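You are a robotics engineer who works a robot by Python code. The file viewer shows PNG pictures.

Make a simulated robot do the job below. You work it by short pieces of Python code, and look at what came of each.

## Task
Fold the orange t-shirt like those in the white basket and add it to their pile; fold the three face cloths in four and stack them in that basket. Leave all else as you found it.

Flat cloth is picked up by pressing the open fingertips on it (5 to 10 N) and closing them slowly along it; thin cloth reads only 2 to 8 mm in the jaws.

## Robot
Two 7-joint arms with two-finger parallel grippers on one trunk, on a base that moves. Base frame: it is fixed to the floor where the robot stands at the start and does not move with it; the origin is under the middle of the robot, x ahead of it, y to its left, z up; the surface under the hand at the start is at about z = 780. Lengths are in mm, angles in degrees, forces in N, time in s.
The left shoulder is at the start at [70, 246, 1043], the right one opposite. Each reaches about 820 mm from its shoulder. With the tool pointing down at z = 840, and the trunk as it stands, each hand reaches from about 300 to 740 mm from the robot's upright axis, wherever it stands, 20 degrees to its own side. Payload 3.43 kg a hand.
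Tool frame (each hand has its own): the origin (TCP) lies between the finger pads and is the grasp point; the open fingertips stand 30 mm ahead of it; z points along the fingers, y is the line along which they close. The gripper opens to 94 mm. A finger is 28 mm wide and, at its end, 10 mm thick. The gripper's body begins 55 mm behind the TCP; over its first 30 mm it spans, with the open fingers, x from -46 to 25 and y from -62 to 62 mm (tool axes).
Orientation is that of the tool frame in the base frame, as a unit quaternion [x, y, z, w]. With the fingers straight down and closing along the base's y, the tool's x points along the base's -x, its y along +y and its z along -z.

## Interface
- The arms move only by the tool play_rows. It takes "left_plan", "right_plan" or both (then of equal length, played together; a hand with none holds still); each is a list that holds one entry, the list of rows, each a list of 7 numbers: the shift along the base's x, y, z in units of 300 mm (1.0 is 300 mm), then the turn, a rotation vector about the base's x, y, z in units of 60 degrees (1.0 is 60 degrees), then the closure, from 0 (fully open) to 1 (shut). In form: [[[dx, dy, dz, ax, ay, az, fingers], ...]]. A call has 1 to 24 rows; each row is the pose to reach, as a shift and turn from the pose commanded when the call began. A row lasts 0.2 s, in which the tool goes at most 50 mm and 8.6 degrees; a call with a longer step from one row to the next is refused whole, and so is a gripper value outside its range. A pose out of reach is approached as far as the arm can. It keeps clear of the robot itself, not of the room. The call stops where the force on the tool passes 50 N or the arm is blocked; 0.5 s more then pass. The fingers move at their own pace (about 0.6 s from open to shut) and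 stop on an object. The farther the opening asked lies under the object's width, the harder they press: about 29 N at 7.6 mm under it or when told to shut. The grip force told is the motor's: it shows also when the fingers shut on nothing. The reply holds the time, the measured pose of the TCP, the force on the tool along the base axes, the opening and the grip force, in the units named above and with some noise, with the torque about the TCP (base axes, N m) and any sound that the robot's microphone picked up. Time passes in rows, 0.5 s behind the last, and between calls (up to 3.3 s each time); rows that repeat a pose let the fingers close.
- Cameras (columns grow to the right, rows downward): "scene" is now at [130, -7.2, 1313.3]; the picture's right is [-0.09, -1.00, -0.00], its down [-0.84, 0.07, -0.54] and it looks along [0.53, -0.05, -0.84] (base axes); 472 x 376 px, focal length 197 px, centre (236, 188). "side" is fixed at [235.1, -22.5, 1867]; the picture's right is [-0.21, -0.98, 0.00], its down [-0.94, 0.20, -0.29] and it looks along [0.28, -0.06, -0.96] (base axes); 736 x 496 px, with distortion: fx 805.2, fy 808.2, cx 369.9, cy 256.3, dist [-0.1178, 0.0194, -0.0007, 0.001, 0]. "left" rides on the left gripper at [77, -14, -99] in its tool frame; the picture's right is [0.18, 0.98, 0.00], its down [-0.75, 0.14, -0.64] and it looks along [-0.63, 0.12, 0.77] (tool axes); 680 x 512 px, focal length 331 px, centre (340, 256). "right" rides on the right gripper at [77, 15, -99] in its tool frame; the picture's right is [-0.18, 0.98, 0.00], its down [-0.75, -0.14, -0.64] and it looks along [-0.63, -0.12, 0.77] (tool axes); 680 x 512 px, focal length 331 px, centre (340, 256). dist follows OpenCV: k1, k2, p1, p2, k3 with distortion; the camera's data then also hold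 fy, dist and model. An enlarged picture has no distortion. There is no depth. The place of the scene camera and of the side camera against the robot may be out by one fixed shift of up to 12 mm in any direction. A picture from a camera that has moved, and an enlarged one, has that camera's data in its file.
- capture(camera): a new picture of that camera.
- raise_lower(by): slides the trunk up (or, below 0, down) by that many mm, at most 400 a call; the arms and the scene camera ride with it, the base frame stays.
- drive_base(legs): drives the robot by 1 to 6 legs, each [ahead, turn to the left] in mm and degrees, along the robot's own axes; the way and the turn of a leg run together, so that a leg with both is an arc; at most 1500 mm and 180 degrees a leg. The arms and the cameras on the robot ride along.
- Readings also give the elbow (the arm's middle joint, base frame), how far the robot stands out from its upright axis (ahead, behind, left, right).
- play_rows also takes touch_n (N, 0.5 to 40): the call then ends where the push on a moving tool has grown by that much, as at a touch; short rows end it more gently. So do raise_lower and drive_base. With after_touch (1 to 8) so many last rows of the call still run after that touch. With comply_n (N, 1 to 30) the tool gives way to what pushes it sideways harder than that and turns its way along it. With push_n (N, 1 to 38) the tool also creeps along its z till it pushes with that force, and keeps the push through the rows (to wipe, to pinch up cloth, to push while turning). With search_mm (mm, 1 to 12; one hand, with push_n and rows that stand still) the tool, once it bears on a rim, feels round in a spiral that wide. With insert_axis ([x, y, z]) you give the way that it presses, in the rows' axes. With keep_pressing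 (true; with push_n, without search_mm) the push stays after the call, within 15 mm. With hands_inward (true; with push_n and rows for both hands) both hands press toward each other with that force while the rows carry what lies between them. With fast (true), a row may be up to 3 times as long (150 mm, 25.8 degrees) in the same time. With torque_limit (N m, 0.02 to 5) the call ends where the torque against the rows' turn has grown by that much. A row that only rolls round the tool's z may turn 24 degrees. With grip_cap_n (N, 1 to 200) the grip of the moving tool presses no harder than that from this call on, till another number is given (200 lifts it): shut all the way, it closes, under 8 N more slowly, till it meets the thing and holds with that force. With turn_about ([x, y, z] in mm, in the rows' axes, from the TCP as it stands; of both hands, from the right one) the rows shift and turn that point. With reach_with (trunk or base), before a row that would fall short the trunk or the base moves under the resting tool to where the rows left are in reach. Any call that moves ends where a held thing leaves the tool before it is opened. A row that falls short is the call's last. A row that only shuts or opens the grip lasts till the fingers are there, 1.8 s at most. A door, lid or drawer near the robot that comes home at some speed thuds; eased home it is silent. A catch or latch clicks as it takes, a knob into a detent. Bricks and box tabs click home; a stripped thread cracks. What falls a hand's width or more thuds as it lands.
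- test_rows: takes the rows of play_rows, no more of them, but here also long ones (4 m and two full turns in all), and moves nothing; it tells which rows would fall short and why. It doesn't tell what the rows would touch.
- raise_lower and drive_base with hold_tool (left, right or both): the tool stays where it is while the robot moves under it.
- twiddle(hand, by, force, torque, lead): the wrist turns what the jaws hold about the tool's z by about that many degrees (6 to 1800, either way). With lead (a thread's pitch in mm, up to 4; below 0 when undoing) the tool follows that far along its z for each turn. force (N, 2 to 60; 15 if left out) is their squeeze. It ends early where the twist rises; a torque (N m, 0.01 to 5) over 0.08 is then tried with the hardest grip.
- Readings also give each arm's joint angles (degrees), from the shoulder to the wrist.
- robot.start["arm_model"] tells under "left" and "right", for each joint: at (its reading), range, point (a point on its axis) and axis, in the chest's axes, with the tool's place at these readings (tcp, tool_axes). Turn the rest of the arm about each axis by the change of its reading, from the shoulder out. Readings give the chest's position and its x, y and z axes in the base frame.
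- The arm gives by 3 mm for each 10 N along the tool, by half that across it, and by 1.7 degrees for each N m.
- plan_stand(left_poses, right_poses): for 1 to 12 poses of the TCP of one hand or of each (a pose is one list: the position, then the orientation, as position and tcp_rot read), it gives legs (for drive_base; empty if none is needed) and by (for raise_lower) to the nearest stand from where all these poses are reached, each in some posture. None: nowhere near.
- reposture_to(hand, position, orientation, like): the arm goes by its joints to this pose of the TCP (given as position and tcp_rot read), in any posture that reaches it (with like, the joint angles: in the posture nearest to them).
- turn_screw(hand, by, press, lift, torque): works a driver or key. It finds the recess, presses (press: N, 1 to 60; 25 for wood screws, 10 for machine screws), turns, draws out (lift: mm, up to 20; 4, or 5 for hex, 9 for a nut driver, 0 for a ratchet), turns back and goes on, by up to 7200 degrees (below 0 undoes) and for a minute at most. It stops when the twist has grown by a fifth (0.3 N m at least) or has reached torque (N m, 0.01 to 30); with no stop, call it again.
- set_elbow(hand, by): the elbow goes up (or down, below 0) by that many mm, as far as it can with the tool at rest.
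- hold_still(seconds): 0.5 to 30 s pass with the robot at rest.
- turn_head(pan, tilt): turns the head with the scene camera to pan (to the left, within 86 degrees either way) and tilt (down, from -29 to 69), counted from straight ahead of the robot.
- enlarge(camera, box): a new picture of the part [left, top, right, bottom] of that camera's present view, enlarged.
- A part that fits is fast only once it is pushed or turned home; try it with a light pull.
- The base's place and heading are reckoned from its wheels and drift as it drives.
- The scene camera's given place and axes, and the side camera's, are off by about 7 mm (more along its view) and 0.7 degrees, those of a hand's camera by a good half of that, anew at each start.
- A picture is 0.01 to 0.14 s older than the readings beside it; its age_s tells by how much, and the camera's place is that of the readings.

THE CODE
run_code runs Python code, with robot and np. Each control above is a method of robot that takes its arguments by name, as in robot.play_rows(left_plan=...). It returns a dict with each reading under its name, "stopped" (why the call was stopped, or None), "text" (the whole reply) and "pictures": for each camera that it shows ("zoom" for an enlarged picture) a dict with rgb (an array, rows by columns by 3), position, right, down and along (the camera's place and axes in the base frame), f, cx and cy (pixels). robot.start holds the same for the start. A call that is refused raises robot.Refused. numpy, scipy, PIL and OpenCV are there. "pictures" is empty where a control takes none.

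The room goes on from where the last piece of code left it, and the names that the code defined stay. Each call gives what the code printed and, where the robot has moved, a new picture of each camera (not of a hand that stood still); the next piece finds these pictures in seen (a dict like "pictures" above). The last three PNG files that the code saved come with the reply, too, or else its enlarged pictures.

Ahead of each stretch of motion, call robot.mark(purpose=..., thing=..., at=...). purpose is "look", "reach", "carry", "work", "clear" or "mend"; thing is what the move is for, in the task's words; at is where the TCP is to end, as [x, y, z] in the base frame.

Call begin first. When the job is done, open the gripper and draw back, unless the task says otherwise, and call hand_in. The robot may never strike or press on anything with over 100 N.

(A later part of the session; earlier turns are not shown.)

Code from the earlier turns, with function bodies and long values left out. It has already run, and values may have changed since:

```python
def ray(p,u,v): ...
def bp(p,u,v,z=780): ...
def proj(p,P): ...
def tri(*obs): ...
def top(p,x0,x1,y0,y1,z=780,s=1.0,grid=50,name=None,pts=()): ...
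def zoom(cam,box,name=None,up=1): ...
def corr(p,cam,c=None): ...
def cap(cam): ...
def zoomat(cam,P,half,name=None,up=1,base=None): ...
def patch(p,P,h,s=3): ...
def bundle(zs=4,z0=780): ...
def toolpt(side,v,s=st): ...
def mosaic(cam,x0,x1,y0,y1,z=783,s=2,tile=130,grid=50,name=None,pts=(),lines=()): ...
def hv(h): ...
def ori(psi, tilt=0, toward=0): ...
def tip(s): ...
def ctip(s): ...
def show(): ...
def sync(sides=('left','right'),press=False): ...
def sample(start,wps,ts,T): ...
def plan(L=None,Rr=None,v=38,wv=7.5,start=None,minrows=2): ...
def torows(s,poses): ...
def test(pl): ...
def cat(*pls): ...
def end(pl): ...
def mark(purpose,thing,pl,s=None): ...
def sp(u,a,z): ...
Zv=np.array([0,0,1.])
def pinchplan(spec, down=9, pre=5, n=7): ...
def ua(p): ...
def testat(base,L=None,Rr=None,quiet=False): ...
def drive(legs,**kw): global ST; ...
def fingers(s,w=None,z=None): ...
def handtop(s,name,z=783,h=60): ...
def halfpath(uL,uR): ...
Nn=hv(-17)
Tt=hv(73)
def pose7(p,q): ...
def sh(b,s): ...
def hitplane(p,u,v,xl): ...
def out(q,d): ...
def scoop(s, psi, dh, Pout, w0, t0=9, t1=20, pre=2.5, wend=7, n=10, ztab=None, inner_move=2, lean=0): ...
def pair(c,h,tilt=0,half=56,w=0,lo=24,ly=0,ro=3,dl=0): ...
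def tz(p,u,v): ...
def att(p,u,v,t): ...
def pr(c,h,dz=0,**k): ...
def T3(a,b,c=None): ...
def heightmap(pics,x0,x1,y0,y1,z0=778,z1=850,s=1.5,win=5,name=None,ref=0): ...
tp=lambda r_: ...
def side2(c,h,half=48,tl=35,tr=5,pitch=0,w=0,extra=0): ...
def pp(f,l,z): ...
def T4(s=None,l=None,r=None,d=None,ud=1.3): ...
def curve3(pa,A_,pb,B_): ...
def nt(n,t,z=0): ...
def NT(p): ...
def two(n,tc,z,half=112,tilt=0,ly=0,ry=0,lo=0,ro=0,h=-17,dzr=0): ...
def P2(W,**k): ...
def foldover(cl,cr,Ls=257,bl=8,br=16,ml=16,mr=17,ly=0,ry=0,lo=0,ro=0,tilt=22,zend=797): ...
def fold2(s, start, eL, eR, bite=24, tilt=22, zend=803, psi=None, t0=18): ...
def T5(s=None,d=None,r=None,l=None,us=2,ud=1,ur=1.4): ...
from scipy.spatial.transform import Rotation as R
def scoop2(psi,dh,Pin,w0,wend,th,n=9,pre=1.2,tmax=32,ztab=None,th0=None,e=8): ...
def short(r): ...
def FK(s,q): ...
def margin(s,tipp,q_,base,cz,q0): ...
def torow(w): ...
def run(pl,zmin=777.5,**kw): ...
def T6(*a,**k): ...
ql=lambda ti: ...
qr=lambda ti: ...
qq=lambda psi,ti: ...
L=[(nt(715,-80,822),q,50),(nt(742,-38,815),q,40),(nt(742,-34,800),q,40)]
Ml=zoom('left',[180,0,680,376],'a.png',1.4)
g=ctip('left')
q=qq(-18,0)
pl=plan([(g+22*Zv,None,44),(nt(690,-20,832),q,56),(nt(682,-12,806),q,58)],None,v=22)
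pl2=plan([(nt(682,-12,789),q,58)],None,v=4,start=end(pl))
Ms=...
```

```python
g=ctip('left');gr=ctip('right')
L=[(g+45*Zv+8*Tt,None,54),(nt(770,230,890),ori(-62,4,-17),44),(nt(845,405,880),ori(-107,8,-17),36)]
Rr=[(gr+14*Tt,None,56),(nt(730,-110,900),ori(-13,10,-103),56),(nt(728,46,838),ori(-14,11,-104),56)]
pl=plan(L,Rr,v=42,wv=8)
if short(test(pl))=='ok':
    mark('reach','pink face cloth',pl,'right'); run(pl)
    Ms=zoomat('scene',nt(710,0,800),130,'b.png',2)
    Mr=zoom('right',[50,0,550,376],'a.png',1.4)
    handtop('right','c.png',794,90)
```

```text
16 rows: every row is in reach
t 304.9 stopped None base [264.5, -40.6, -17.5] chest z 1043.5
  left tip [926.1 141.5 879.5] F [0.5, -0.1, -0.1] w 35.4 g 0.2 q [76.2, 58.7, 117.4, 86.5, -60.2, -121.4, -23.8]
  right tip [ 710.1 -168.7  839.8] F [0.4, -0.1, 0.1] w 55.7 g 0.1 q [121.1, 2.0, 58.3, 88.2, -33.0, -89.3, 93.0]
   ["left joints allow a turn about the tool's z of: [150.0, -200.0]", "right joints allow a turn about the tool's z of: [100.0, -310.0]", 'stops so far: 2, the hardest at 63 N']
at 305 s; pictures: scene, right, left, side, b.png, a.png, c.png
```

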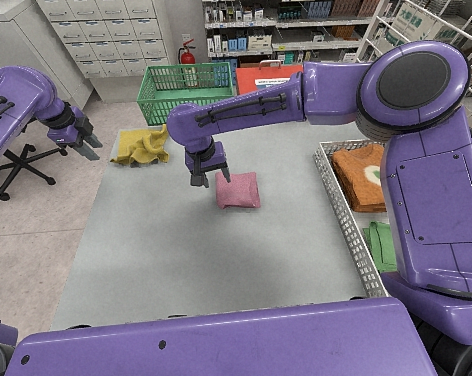

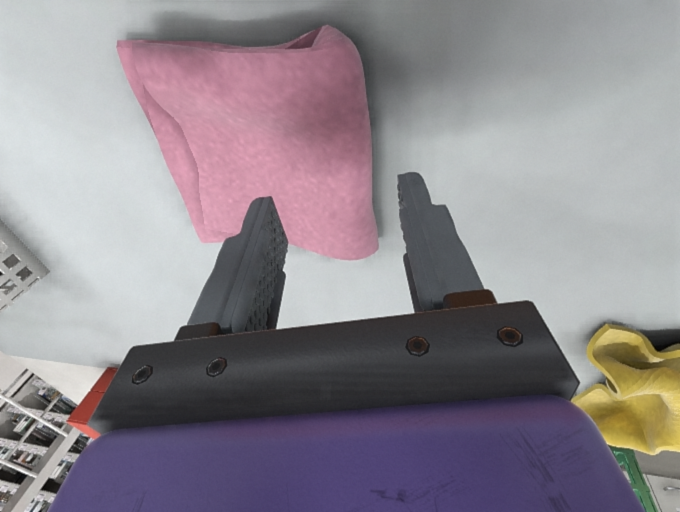

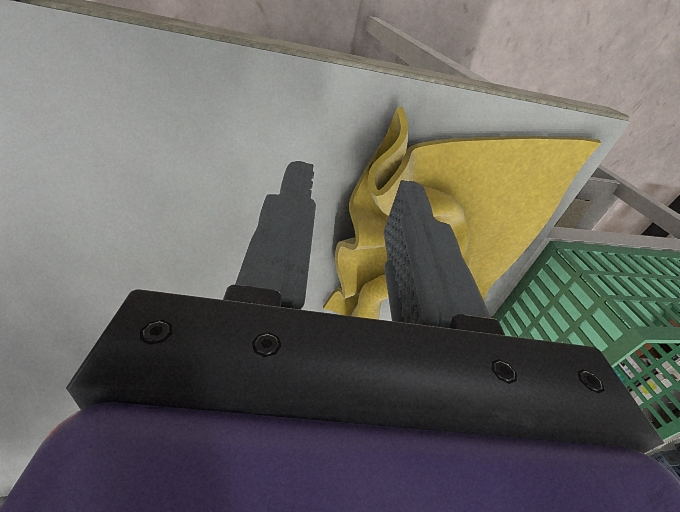

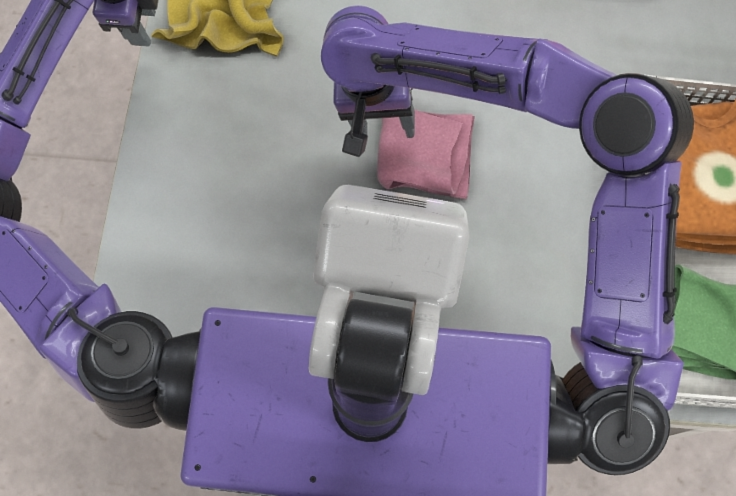

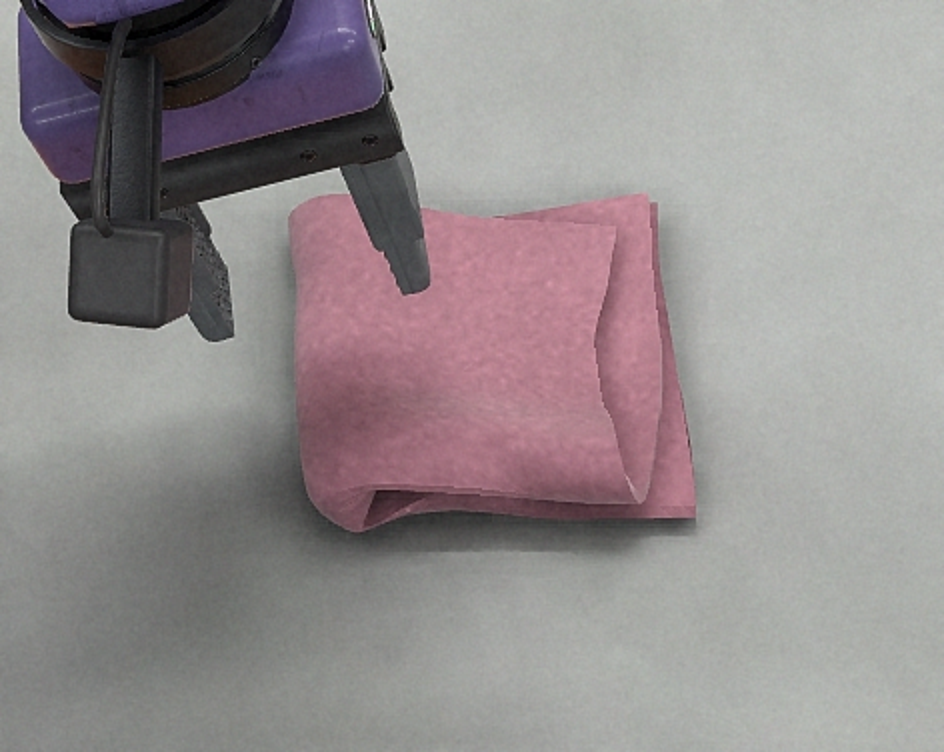

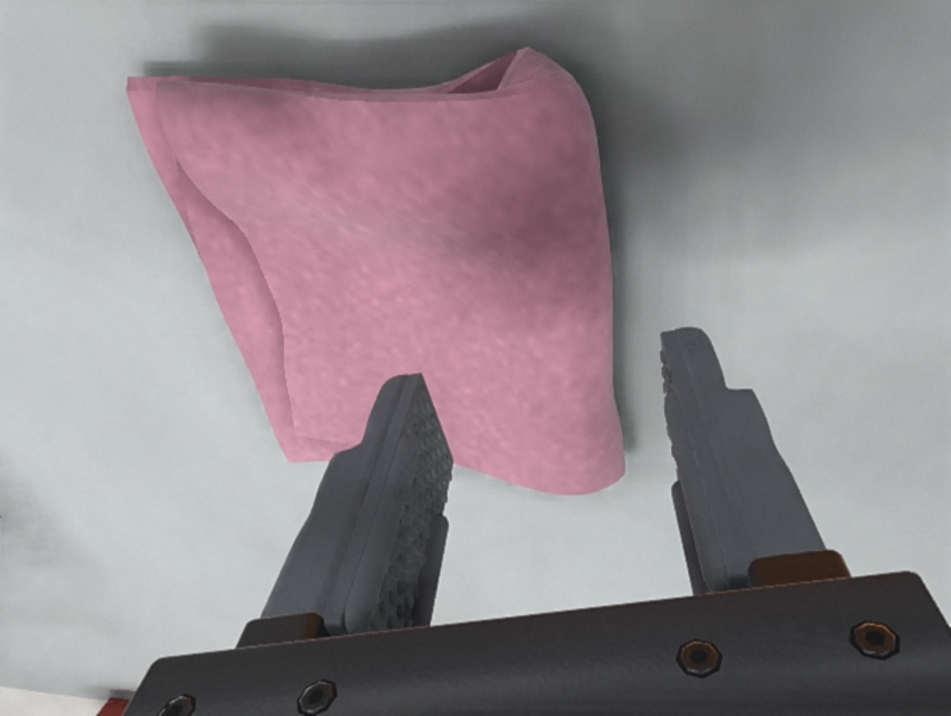

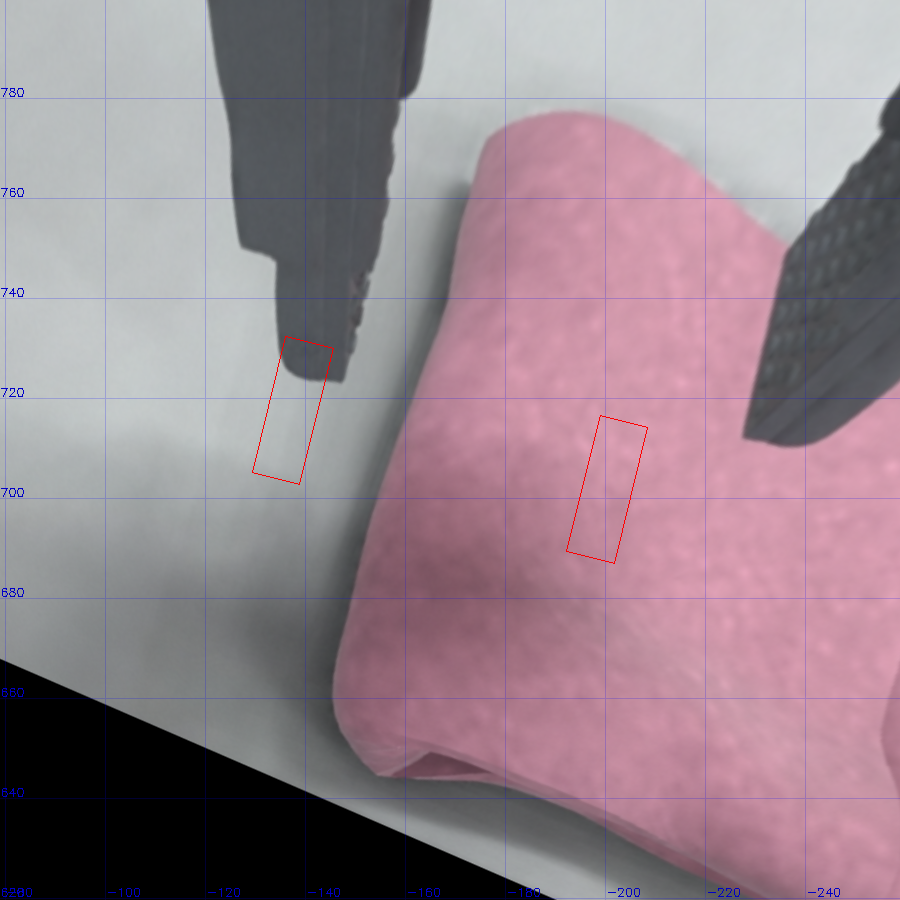

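```python
hf=-16; d=hv(hf+90)
Pin=np.array([711,-158,0.])-39*d
sc=scoop2(hf,hf+90,Pin,50,15,11.9,n=7,pre=0.3,tmax=28)
pl=cat(plan(None,[(sc[0][0]+12*Zv,sc[0][1],50),sc[0]],v=14),{'right':[torow(w) for w in sc[1:]]+[torow((sc[-1][0]+2*Zv,sc[-1][1],0.))]*2})
print([float(round(tp(r_)[2],1)) for r_ in pl['right']])
if short(test(pl))=='ok':
    mark('reach','pink face cloth',pl); run(pl)
    Ms=zoomat('scene',nt(710,0,800),130,'b.png',2)
    Mr=zoom('right',[50,0,550,376],'a.png',1.4)
```

```text
[833.7, 825.1, 813.0, 800.9, 792.1, 787.8, 787.8, 787.9, 788.1, 788.2, 788.4, 788.6, 788.3, 790.3, 790.3]
15 rows: every row is in reach
t 308.1 stopped None base [264.5, -40.6, -17.5] chest z 1044.6
  left tip [925.8 141.8 879.5] F [0.5, -0.2, 0.4] w 35.4 g 0.0 q [76.0, 58.8, 117.4, 86.6, -60.4, -121.2, -23.8]
  right tip [ 702.4 -187.   793.6] F [0.0, 2.3, 3.3] w 8.5 g 24.4 q [117.2, -11.0, 50.0, 79.8, -29.5, -98.7, 100.0]
   ["right joints allow a turn about the tool's z of: [50.0, -320.0]", 'stops so far: 2, the hardest at 63 N']
at 308 s; pictures: scene, right, side, b.png, a.png
```

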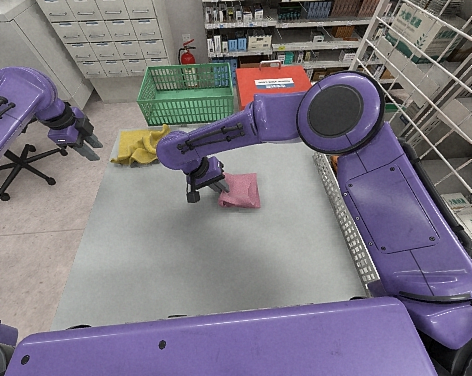

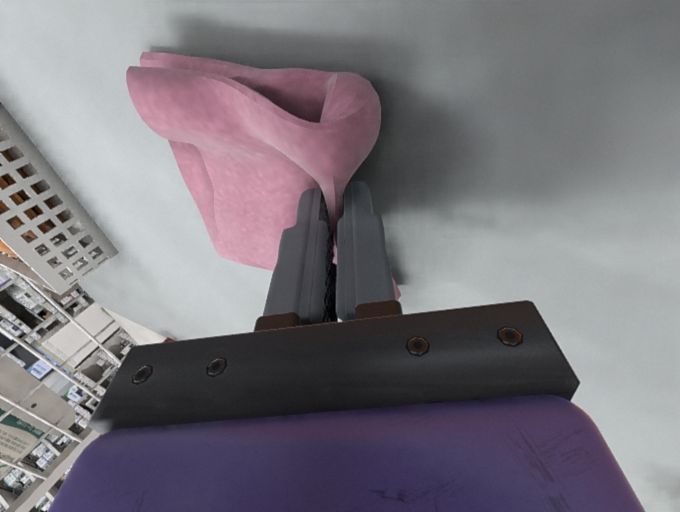

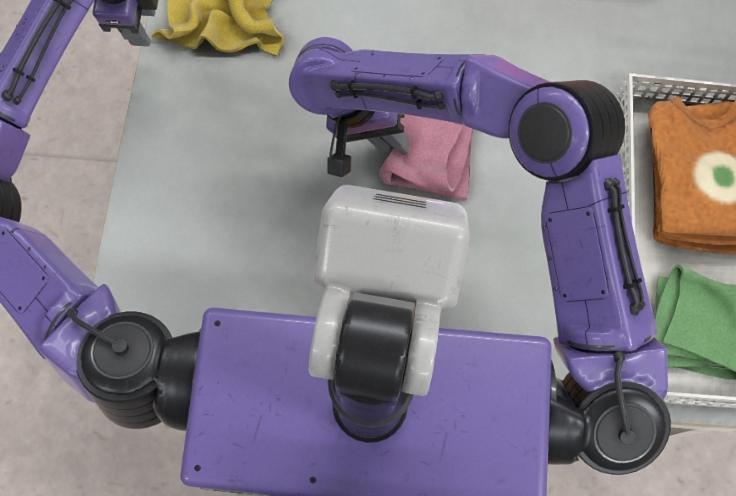

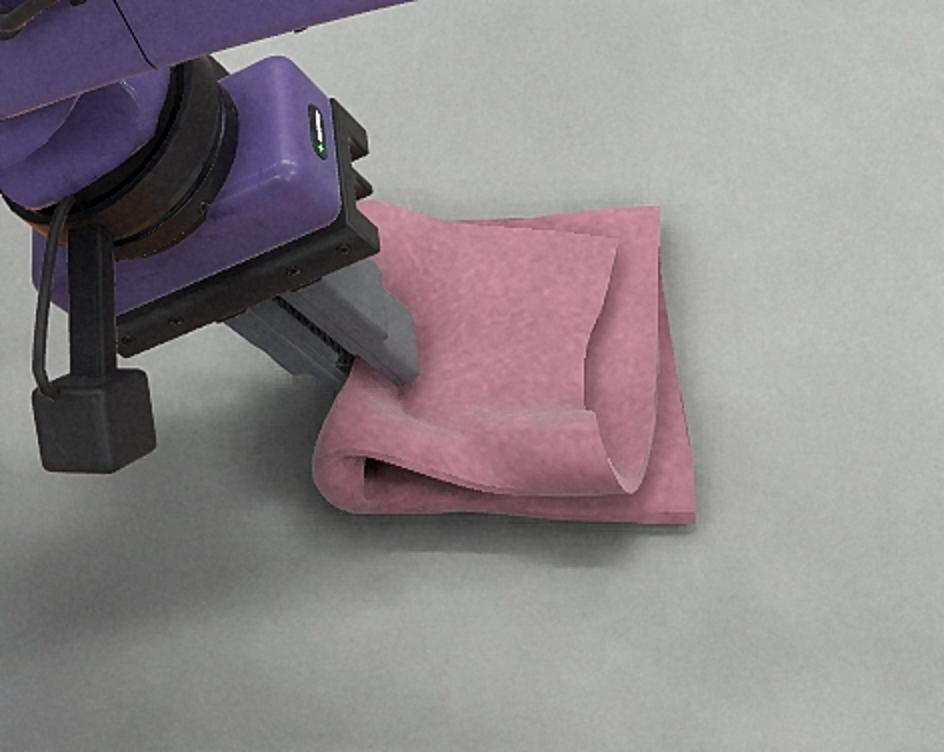

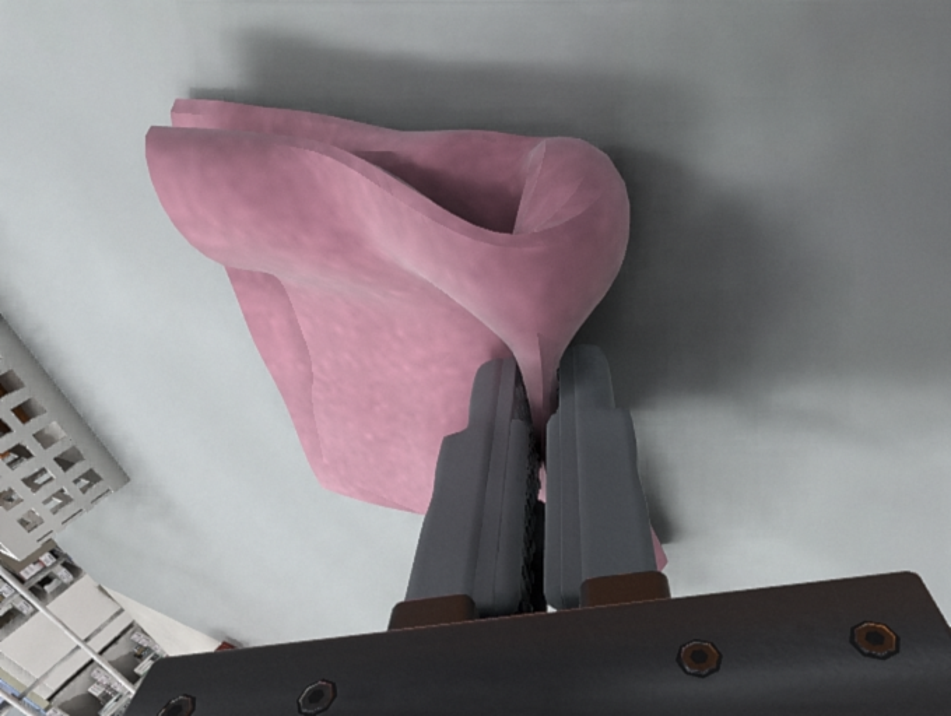

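```python
g=ctip('right')
W1=[(g+40*Zv-12*d,ori(-13,27,-103),0),(g+120*Zv-50*d,ori(15,23,-75),0),(nt(735,-190,970),ori(88,16,-2),0),(nt(640,-325,984),ori(140,18,50),0),(nt(535,-348,972),ori(156,21,66),0),(nt(495,-346,950),ori(159,23,69),0),(nt(493,-345,932),ori(159,23,69),0)]
pl=plan(None,W1,v=42,wv=8.2)
print(len(pl['right']))
rr=pl['right']; rs=[rr[int(round(i))] for i in np.linspace(0,len(rr)-1,min(24,len(rr)))]
if short(test({'right':rs}))=='ok':
    mark('carry','pink face cloth',pl); run(pl)
    Ms=zoomat('scene',nt(495,-380,850),150,'b.png',2)
    Md=zoom('side',[600,240,736,390],'a.png',1)
```

```text
26
24 rows: every row is in reach
t 314.6 stopped None base [264.5, -40.6, -17.5] chest z 1044.0
  left tip [926.4 141.5 880. ] F [1.0, -0.2, -0.9] w 35.4 g 0.0 q [76.2, 58.7, 117.4, 86.4, -60.3, -121.4, -23.7]
  right tip [ 370.  -473.9  933.9] F [-0.3, 1.0, -1.0] w 6.1 g 18.0 q [120.4, 127.1, 90.0, 136.8, -0.4, -147.5, -95.3]
   ["right joints allow a turn about the tool's z of: [330.0, -90.0]", 'stops so far: 2, the hardest at 63 N']
at 315 s; pictures: scene, right, side, b.png, a.png
```

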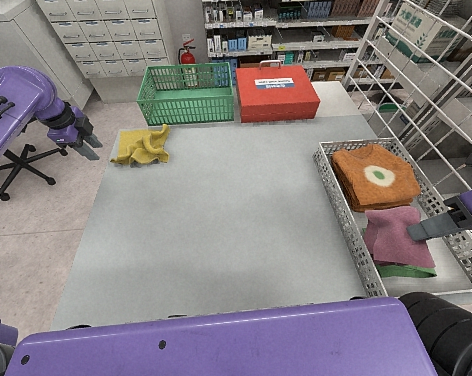

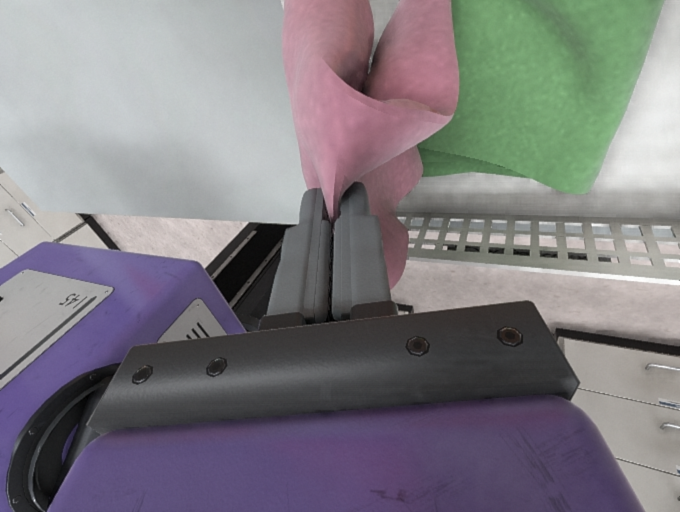

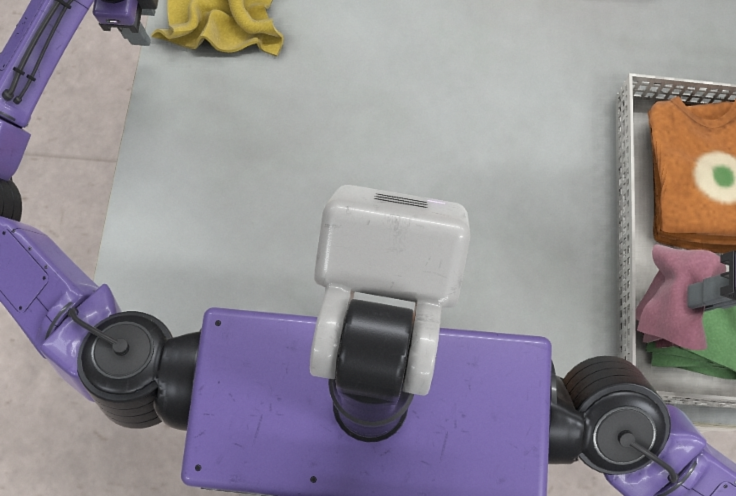

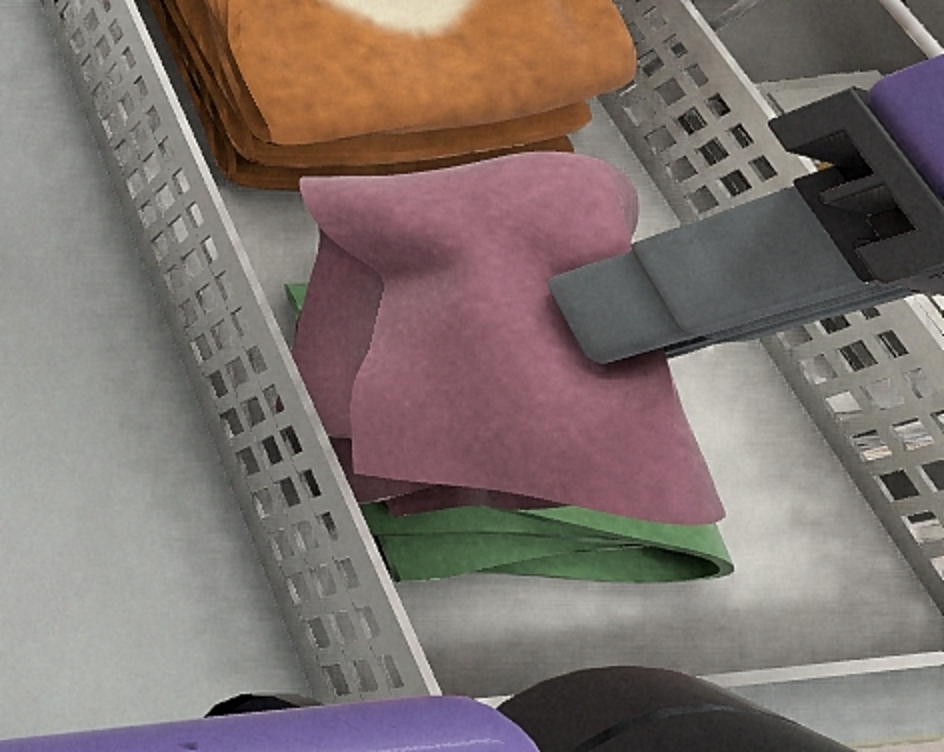

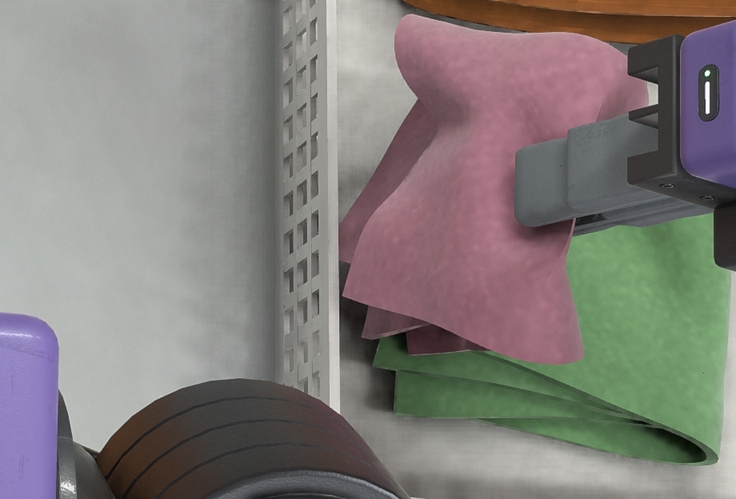

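```python
W3=[(nt(491,-352,916),ori(159,24,69),0),(nt(489,-386,886),ori(159,24,69),0),(nt(487,-421,850),ori(159,21,69),0),(nt(485,-444,821),ori(159,17,69),0)]
pl=plan(None,W3,v=20)
if short(test(pl))=='ok':
    mark('carry','pink face cloth',pl); run(pl)
    Ms=zoomat('scene',nt(490,-410,810),130,'b.png',2)
    Mr=zoom('right',[50,0,500,340],'c.png',1.4)
    Md=zoom('side',[600,240,736,390],'a.png',1)
```

```text
10 rows: every row is in reach
t 317.8 stopped None base [264.5, -40.6, -17.5] chest z 1044.0
  left tip [926.5 141.9 879.9] F [0.2, -0.6, -0.2] w 35.4 g 0.0 q [76.2, 58.7, 117.4, 86.4, -60.3, -121.4, -23.8]
  right tip [ 334.  -566.1  823.6] F [0.4, 2.0, 3.8] w 6.2 g 18.0 q [117.5, 135.7, 75.4, 126.1, -33.8, -136.1, -129.4]
   ["right joints allow a turn about the tool's z of: [360.0, -60.0]", 'stops so far: 2, the hardest at 63 N']
at 318 s; pictures: scene, right, side, b.png, c.png, a.png
```

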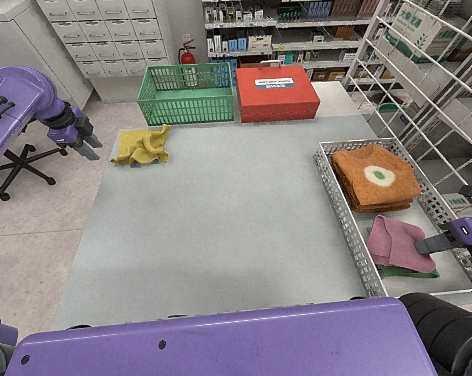

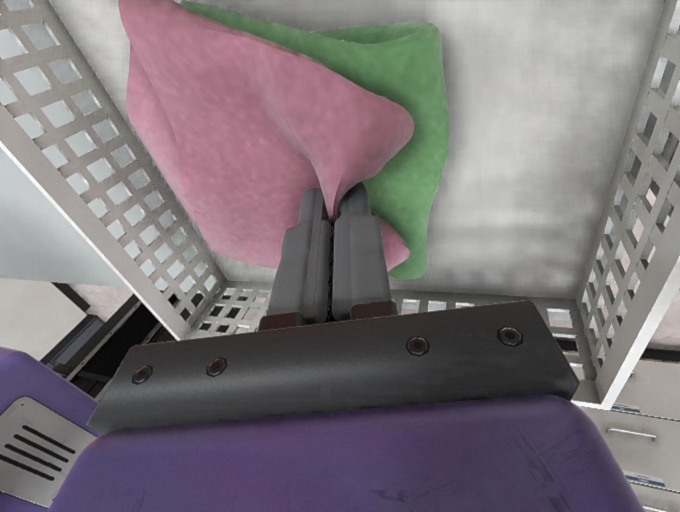

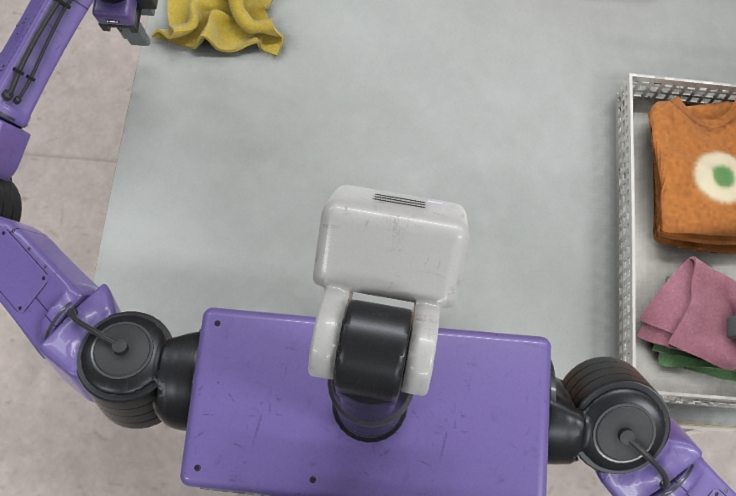

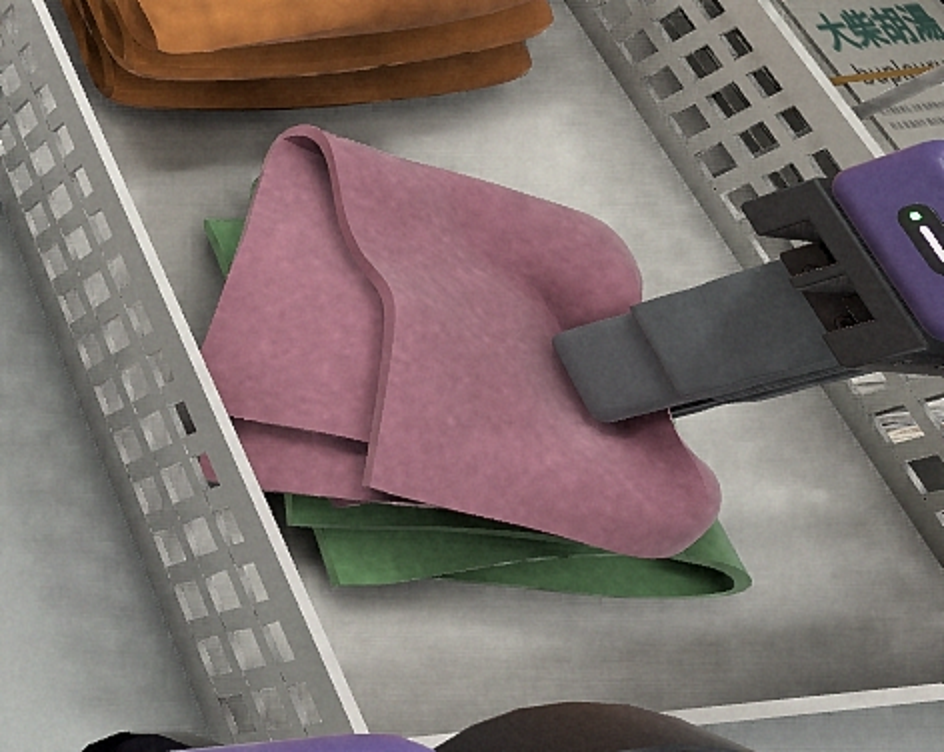

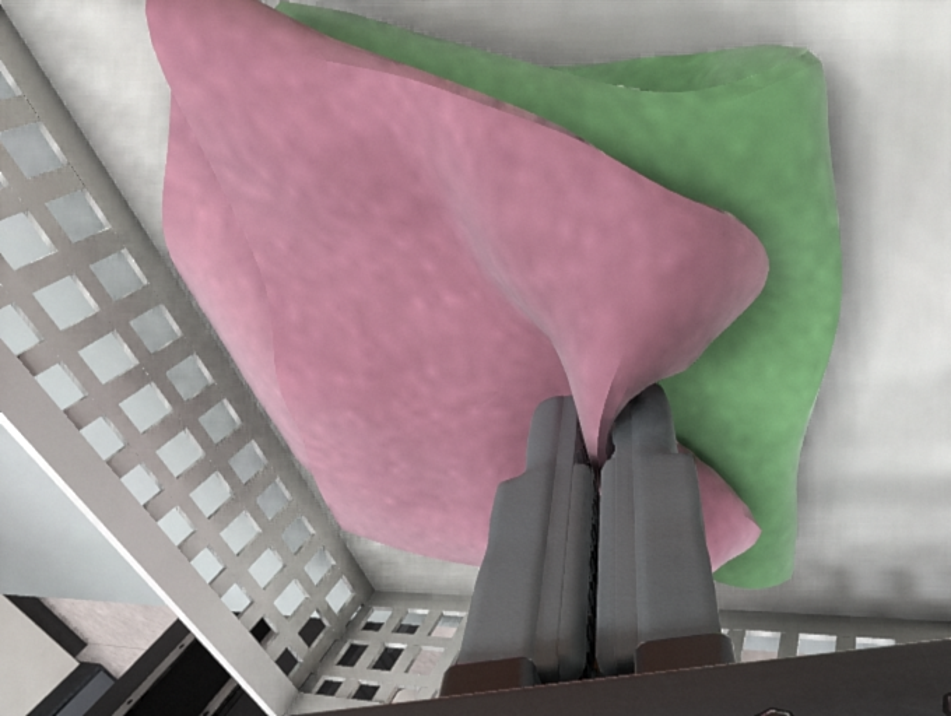

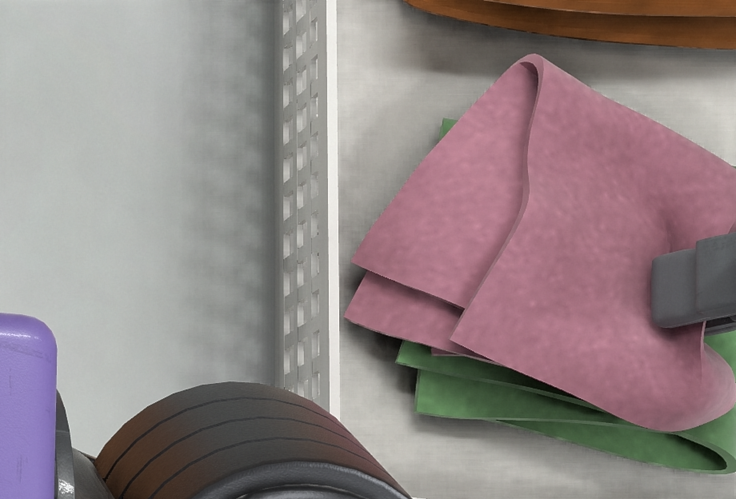

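```python
def tipx(q,a):
    # turn about the closing axis so that the tool's +x side goes up
    for sg in (1,-1):
        q2=q*R.from_rotvec([0,sg*np.radians(a),0])
        if (q2.as_matrix()[2,0]-q.as_matrix()[2,0])*a>=0: return q2
W=[(nt(487,-421,852),ori(159,21,69),0),(nt(490,-380,900),ori(159,23,69),0),(nt(505,-355,965),ori(157,21,67),0),(nt(610,-280,1005),tipx(ori(148,14,58),18),0),(nt(745,-90,985),tipx(ori(135,5,45),50),0)]
pl=plan(None,W,v=32,wv=7)
if short(test(pl))=='ok':
    mark('mend','pink face cloth',pl); run(pl)
    c=tip('right')-50*Zv
    Ms=zoomat('scene',c,130,'b.png',2)
    Md=zoomat('side',c,130,'a.png',1.3)
    zoomat('scene',nt(490,-410,810),130,'c.png',2)
```

```text
20 rows: every row is in reach
t 322.7 stopped None base [264.5, -40.6, -17.5] chest z 1044.2
  left tip [926.4 141.4 879.9] F [0.3, -0.8, -0.4] w 35.4 g 0.0 q [76.1, 58.7, 117.4, 86.4, -60.3, -121.3, -23.8]
  right tip [ 685.9 -303.9  986.5] F [1.7, -0.4, 1.1] w 5.1 g 28.6 q [109.2, 36.4, 89.2, 127.8, -65.5, -137.8, -14.3]
   ["right joints allow a turn about the tool's z of: [200.0, -170.0]", 'stops so far: 2, the hardest at 63 N']
at 324 s; pictures: scene, right, side, b.png, a.png, c.png
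```

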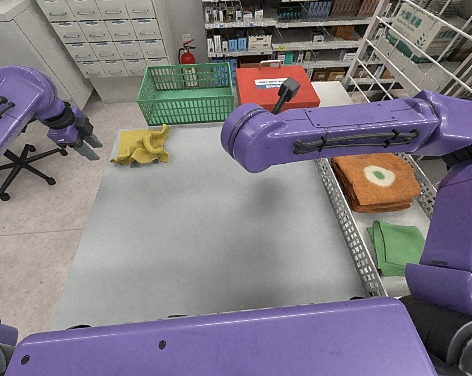

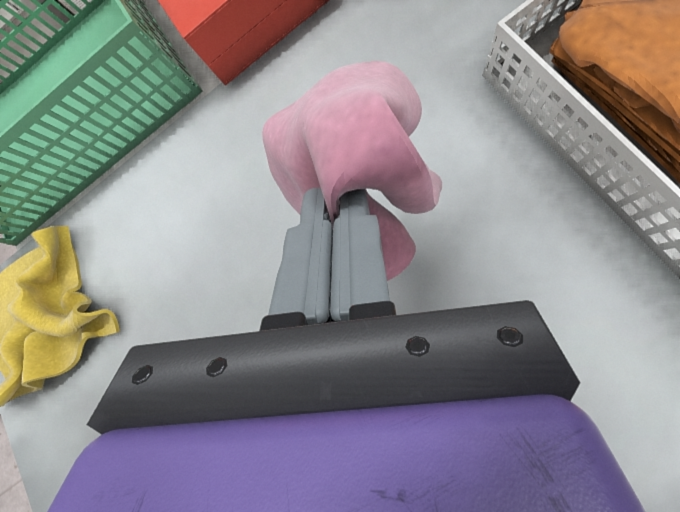

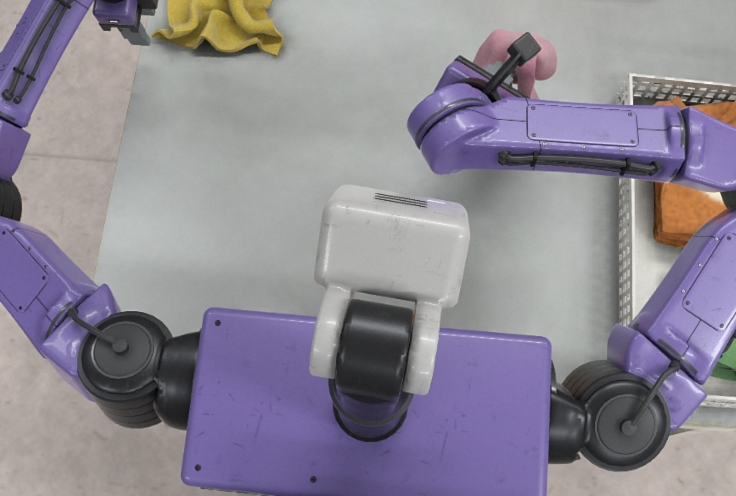

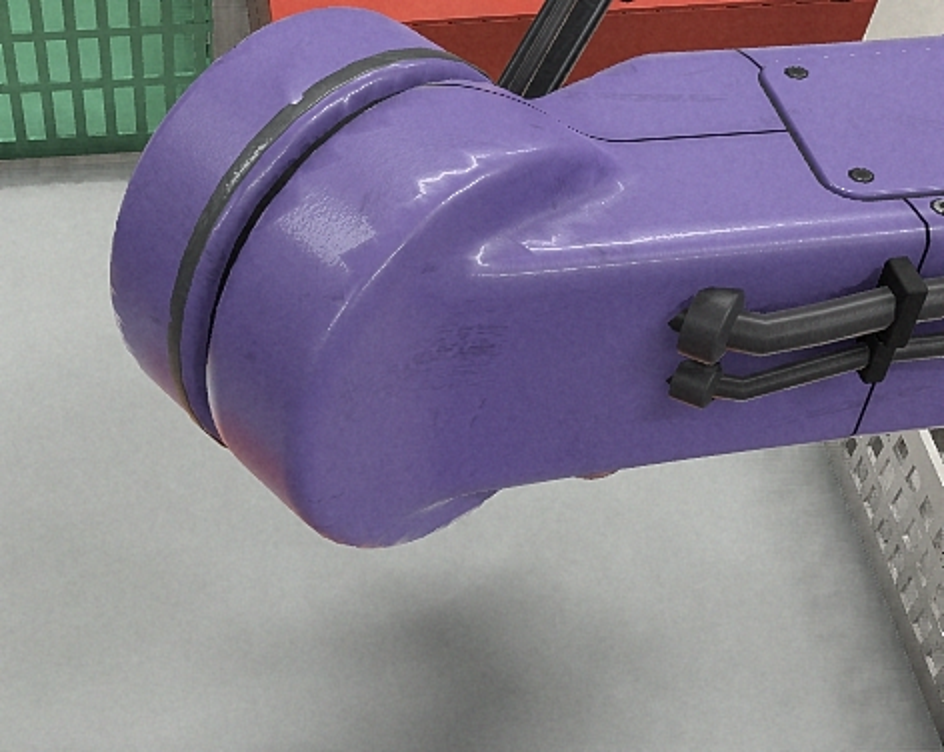

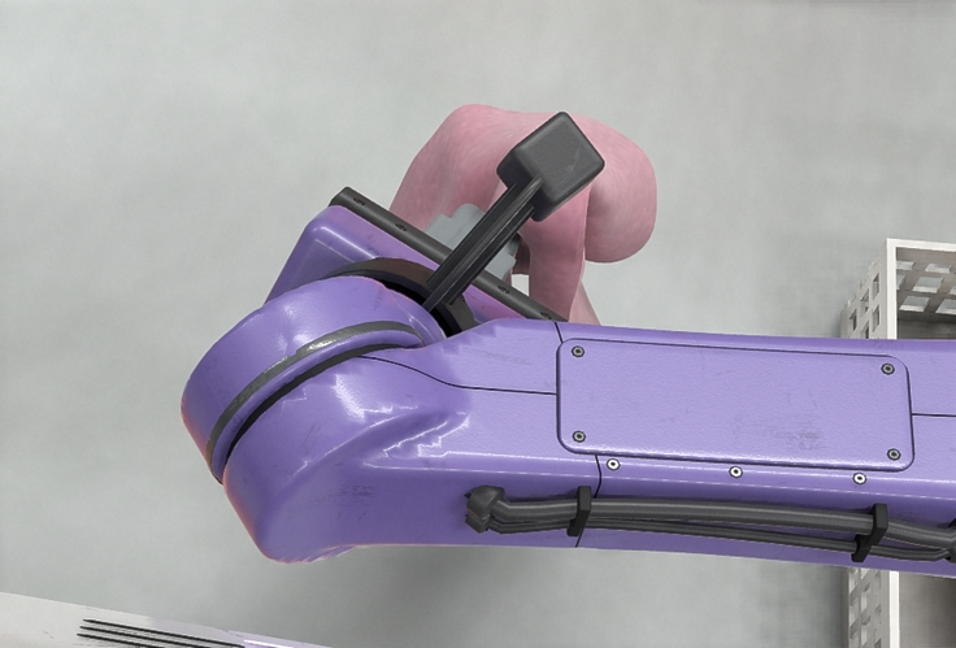

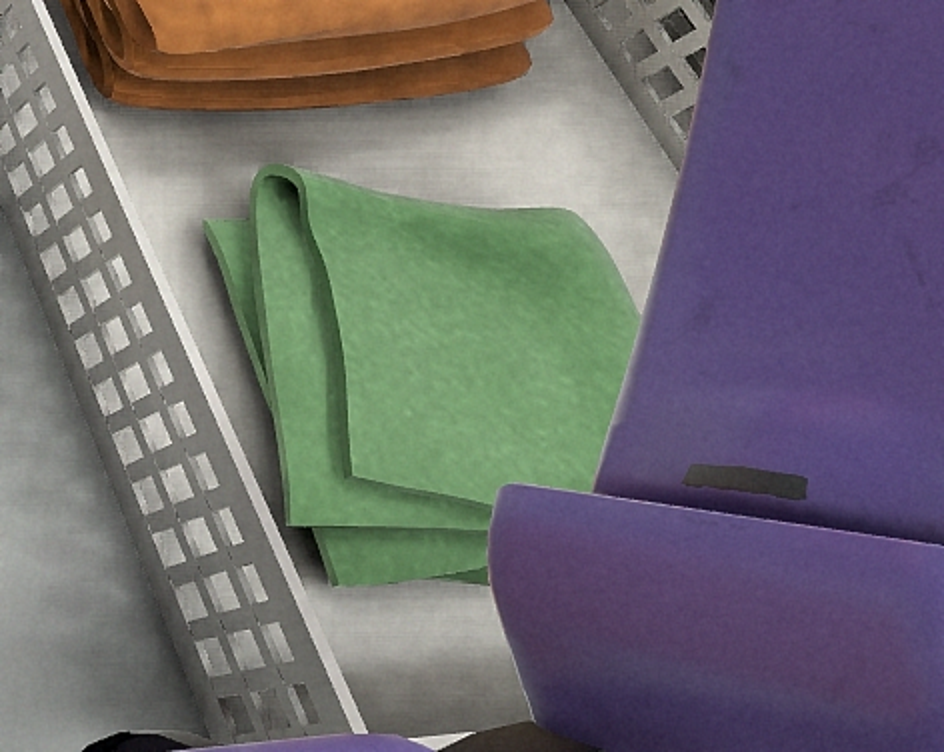

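```python
W=[(nt(750,-40,985),ori(115,0,45),0)]
pl=plan(None,W,v=30,wv=7)
if short(test(pl))=='ok':
    mark('mend','pink face cloth',pl); run(pl)
    c=tip('right')-70*Zv
    Ms=zoomat('scene',c,130,'b.png',2)
    Md=zoomat('side',c,130,'a.png',1.3)
    Mr=zoom('right',[100,0,600,376],'c.png',1.4)
```

```text
10 rows: every row is in reach
t 326.3 stopped None base [264.5, -40.6, -17.5] chest z 1044.4
  left tip [926.6 141.5 879.8] F [0.5, -0.7, -0.5] w 35.4 g 0.0 q [76.1, 58.7, 117.5, 86.4, -60.4, -121.3, -23.8]
  right tip [ 705.2 -257.7  986.6] F [-0.3, 0.3, -1.0] w 5.1 g 29.8 q [106.8, 28.6, 95.5, 91.4, -27.6, -129.3, -20.8]
   ["right joints allow a turn about the tool's z of: [260.0, -180.0]", 'stops so far: 2, the hardest at 63 N']
at 327 s; pictures: scene, right, side, b.png, a.png, c.png
```

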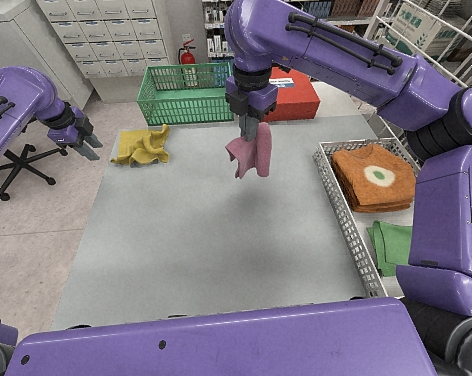

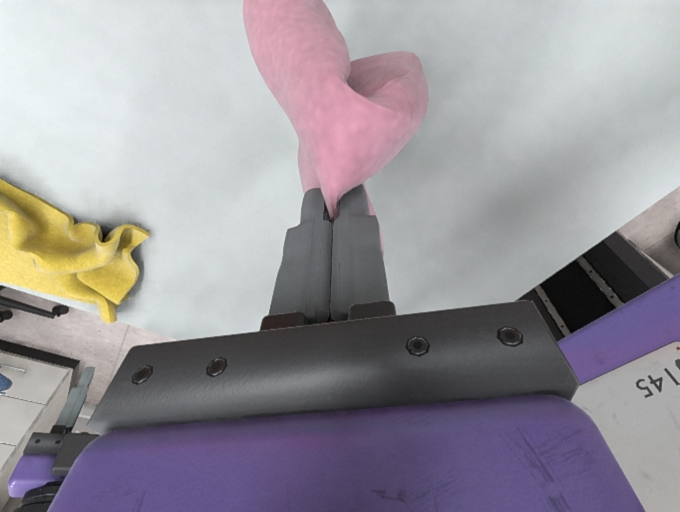

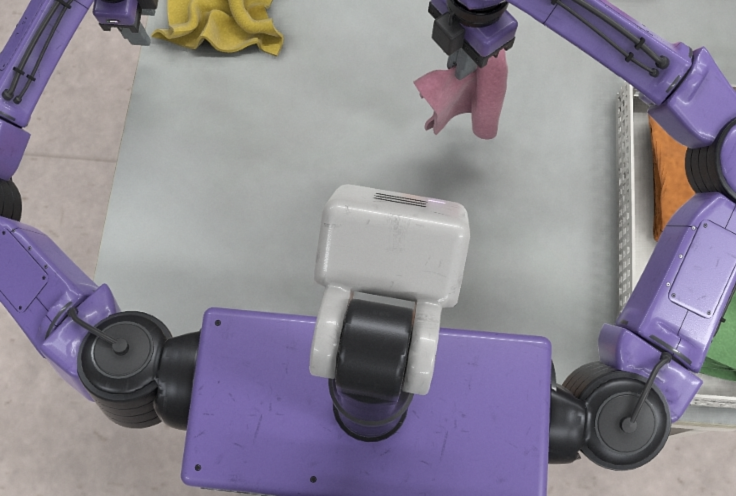

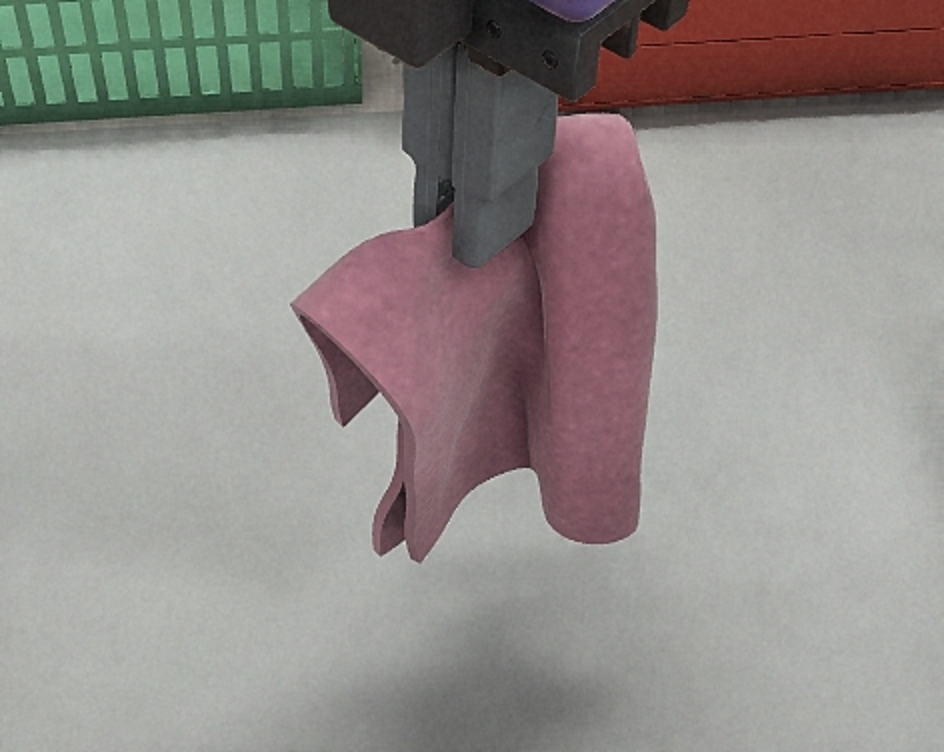

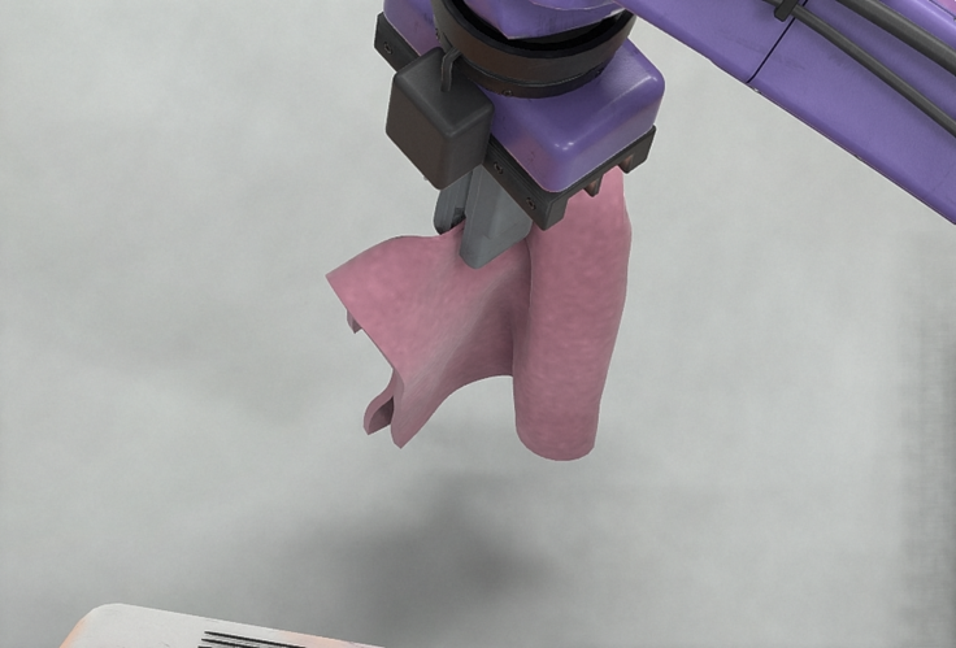

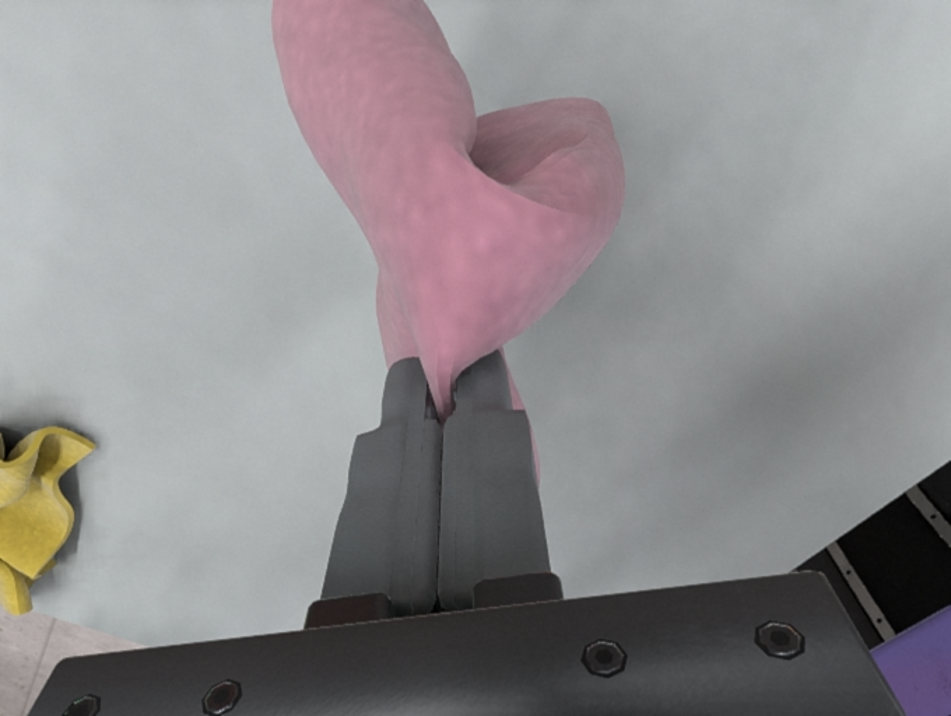

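```python
for nm,s_,d_ in [('c1',(343,426),(355,333)),('c4',(418,561),(401,448)),('c3',(380,556),(369,434)),('Oend',(291,305),(327,275)),('Ltube',(595,543),(556,461))]:
    print(nm,T6(s_,d_,ud=1.3))
Ms=zoomat('scene',nt(760,0,910),70,'b.png',2)
Md=zoomat('side',nt(760,0,910),70,'a.png',1.3)
```

```text
c1 (array([749.3,   6.3, 896. ]), [0.9, 0.9])
c4 (array([721.9, -18.7, 847. ]), [0.6, 0.6])
c3 (array([731.5,  -4.9, 838.7]), [0.8, 0.8])
Oend (array([727.6,  21.8, 980.5]), [0.8, 0.8])
Ltube (array([717.7, -84.8, 855. ]), [0.3, 0.3])
at 327 s; pictures: b.png, a.png
```

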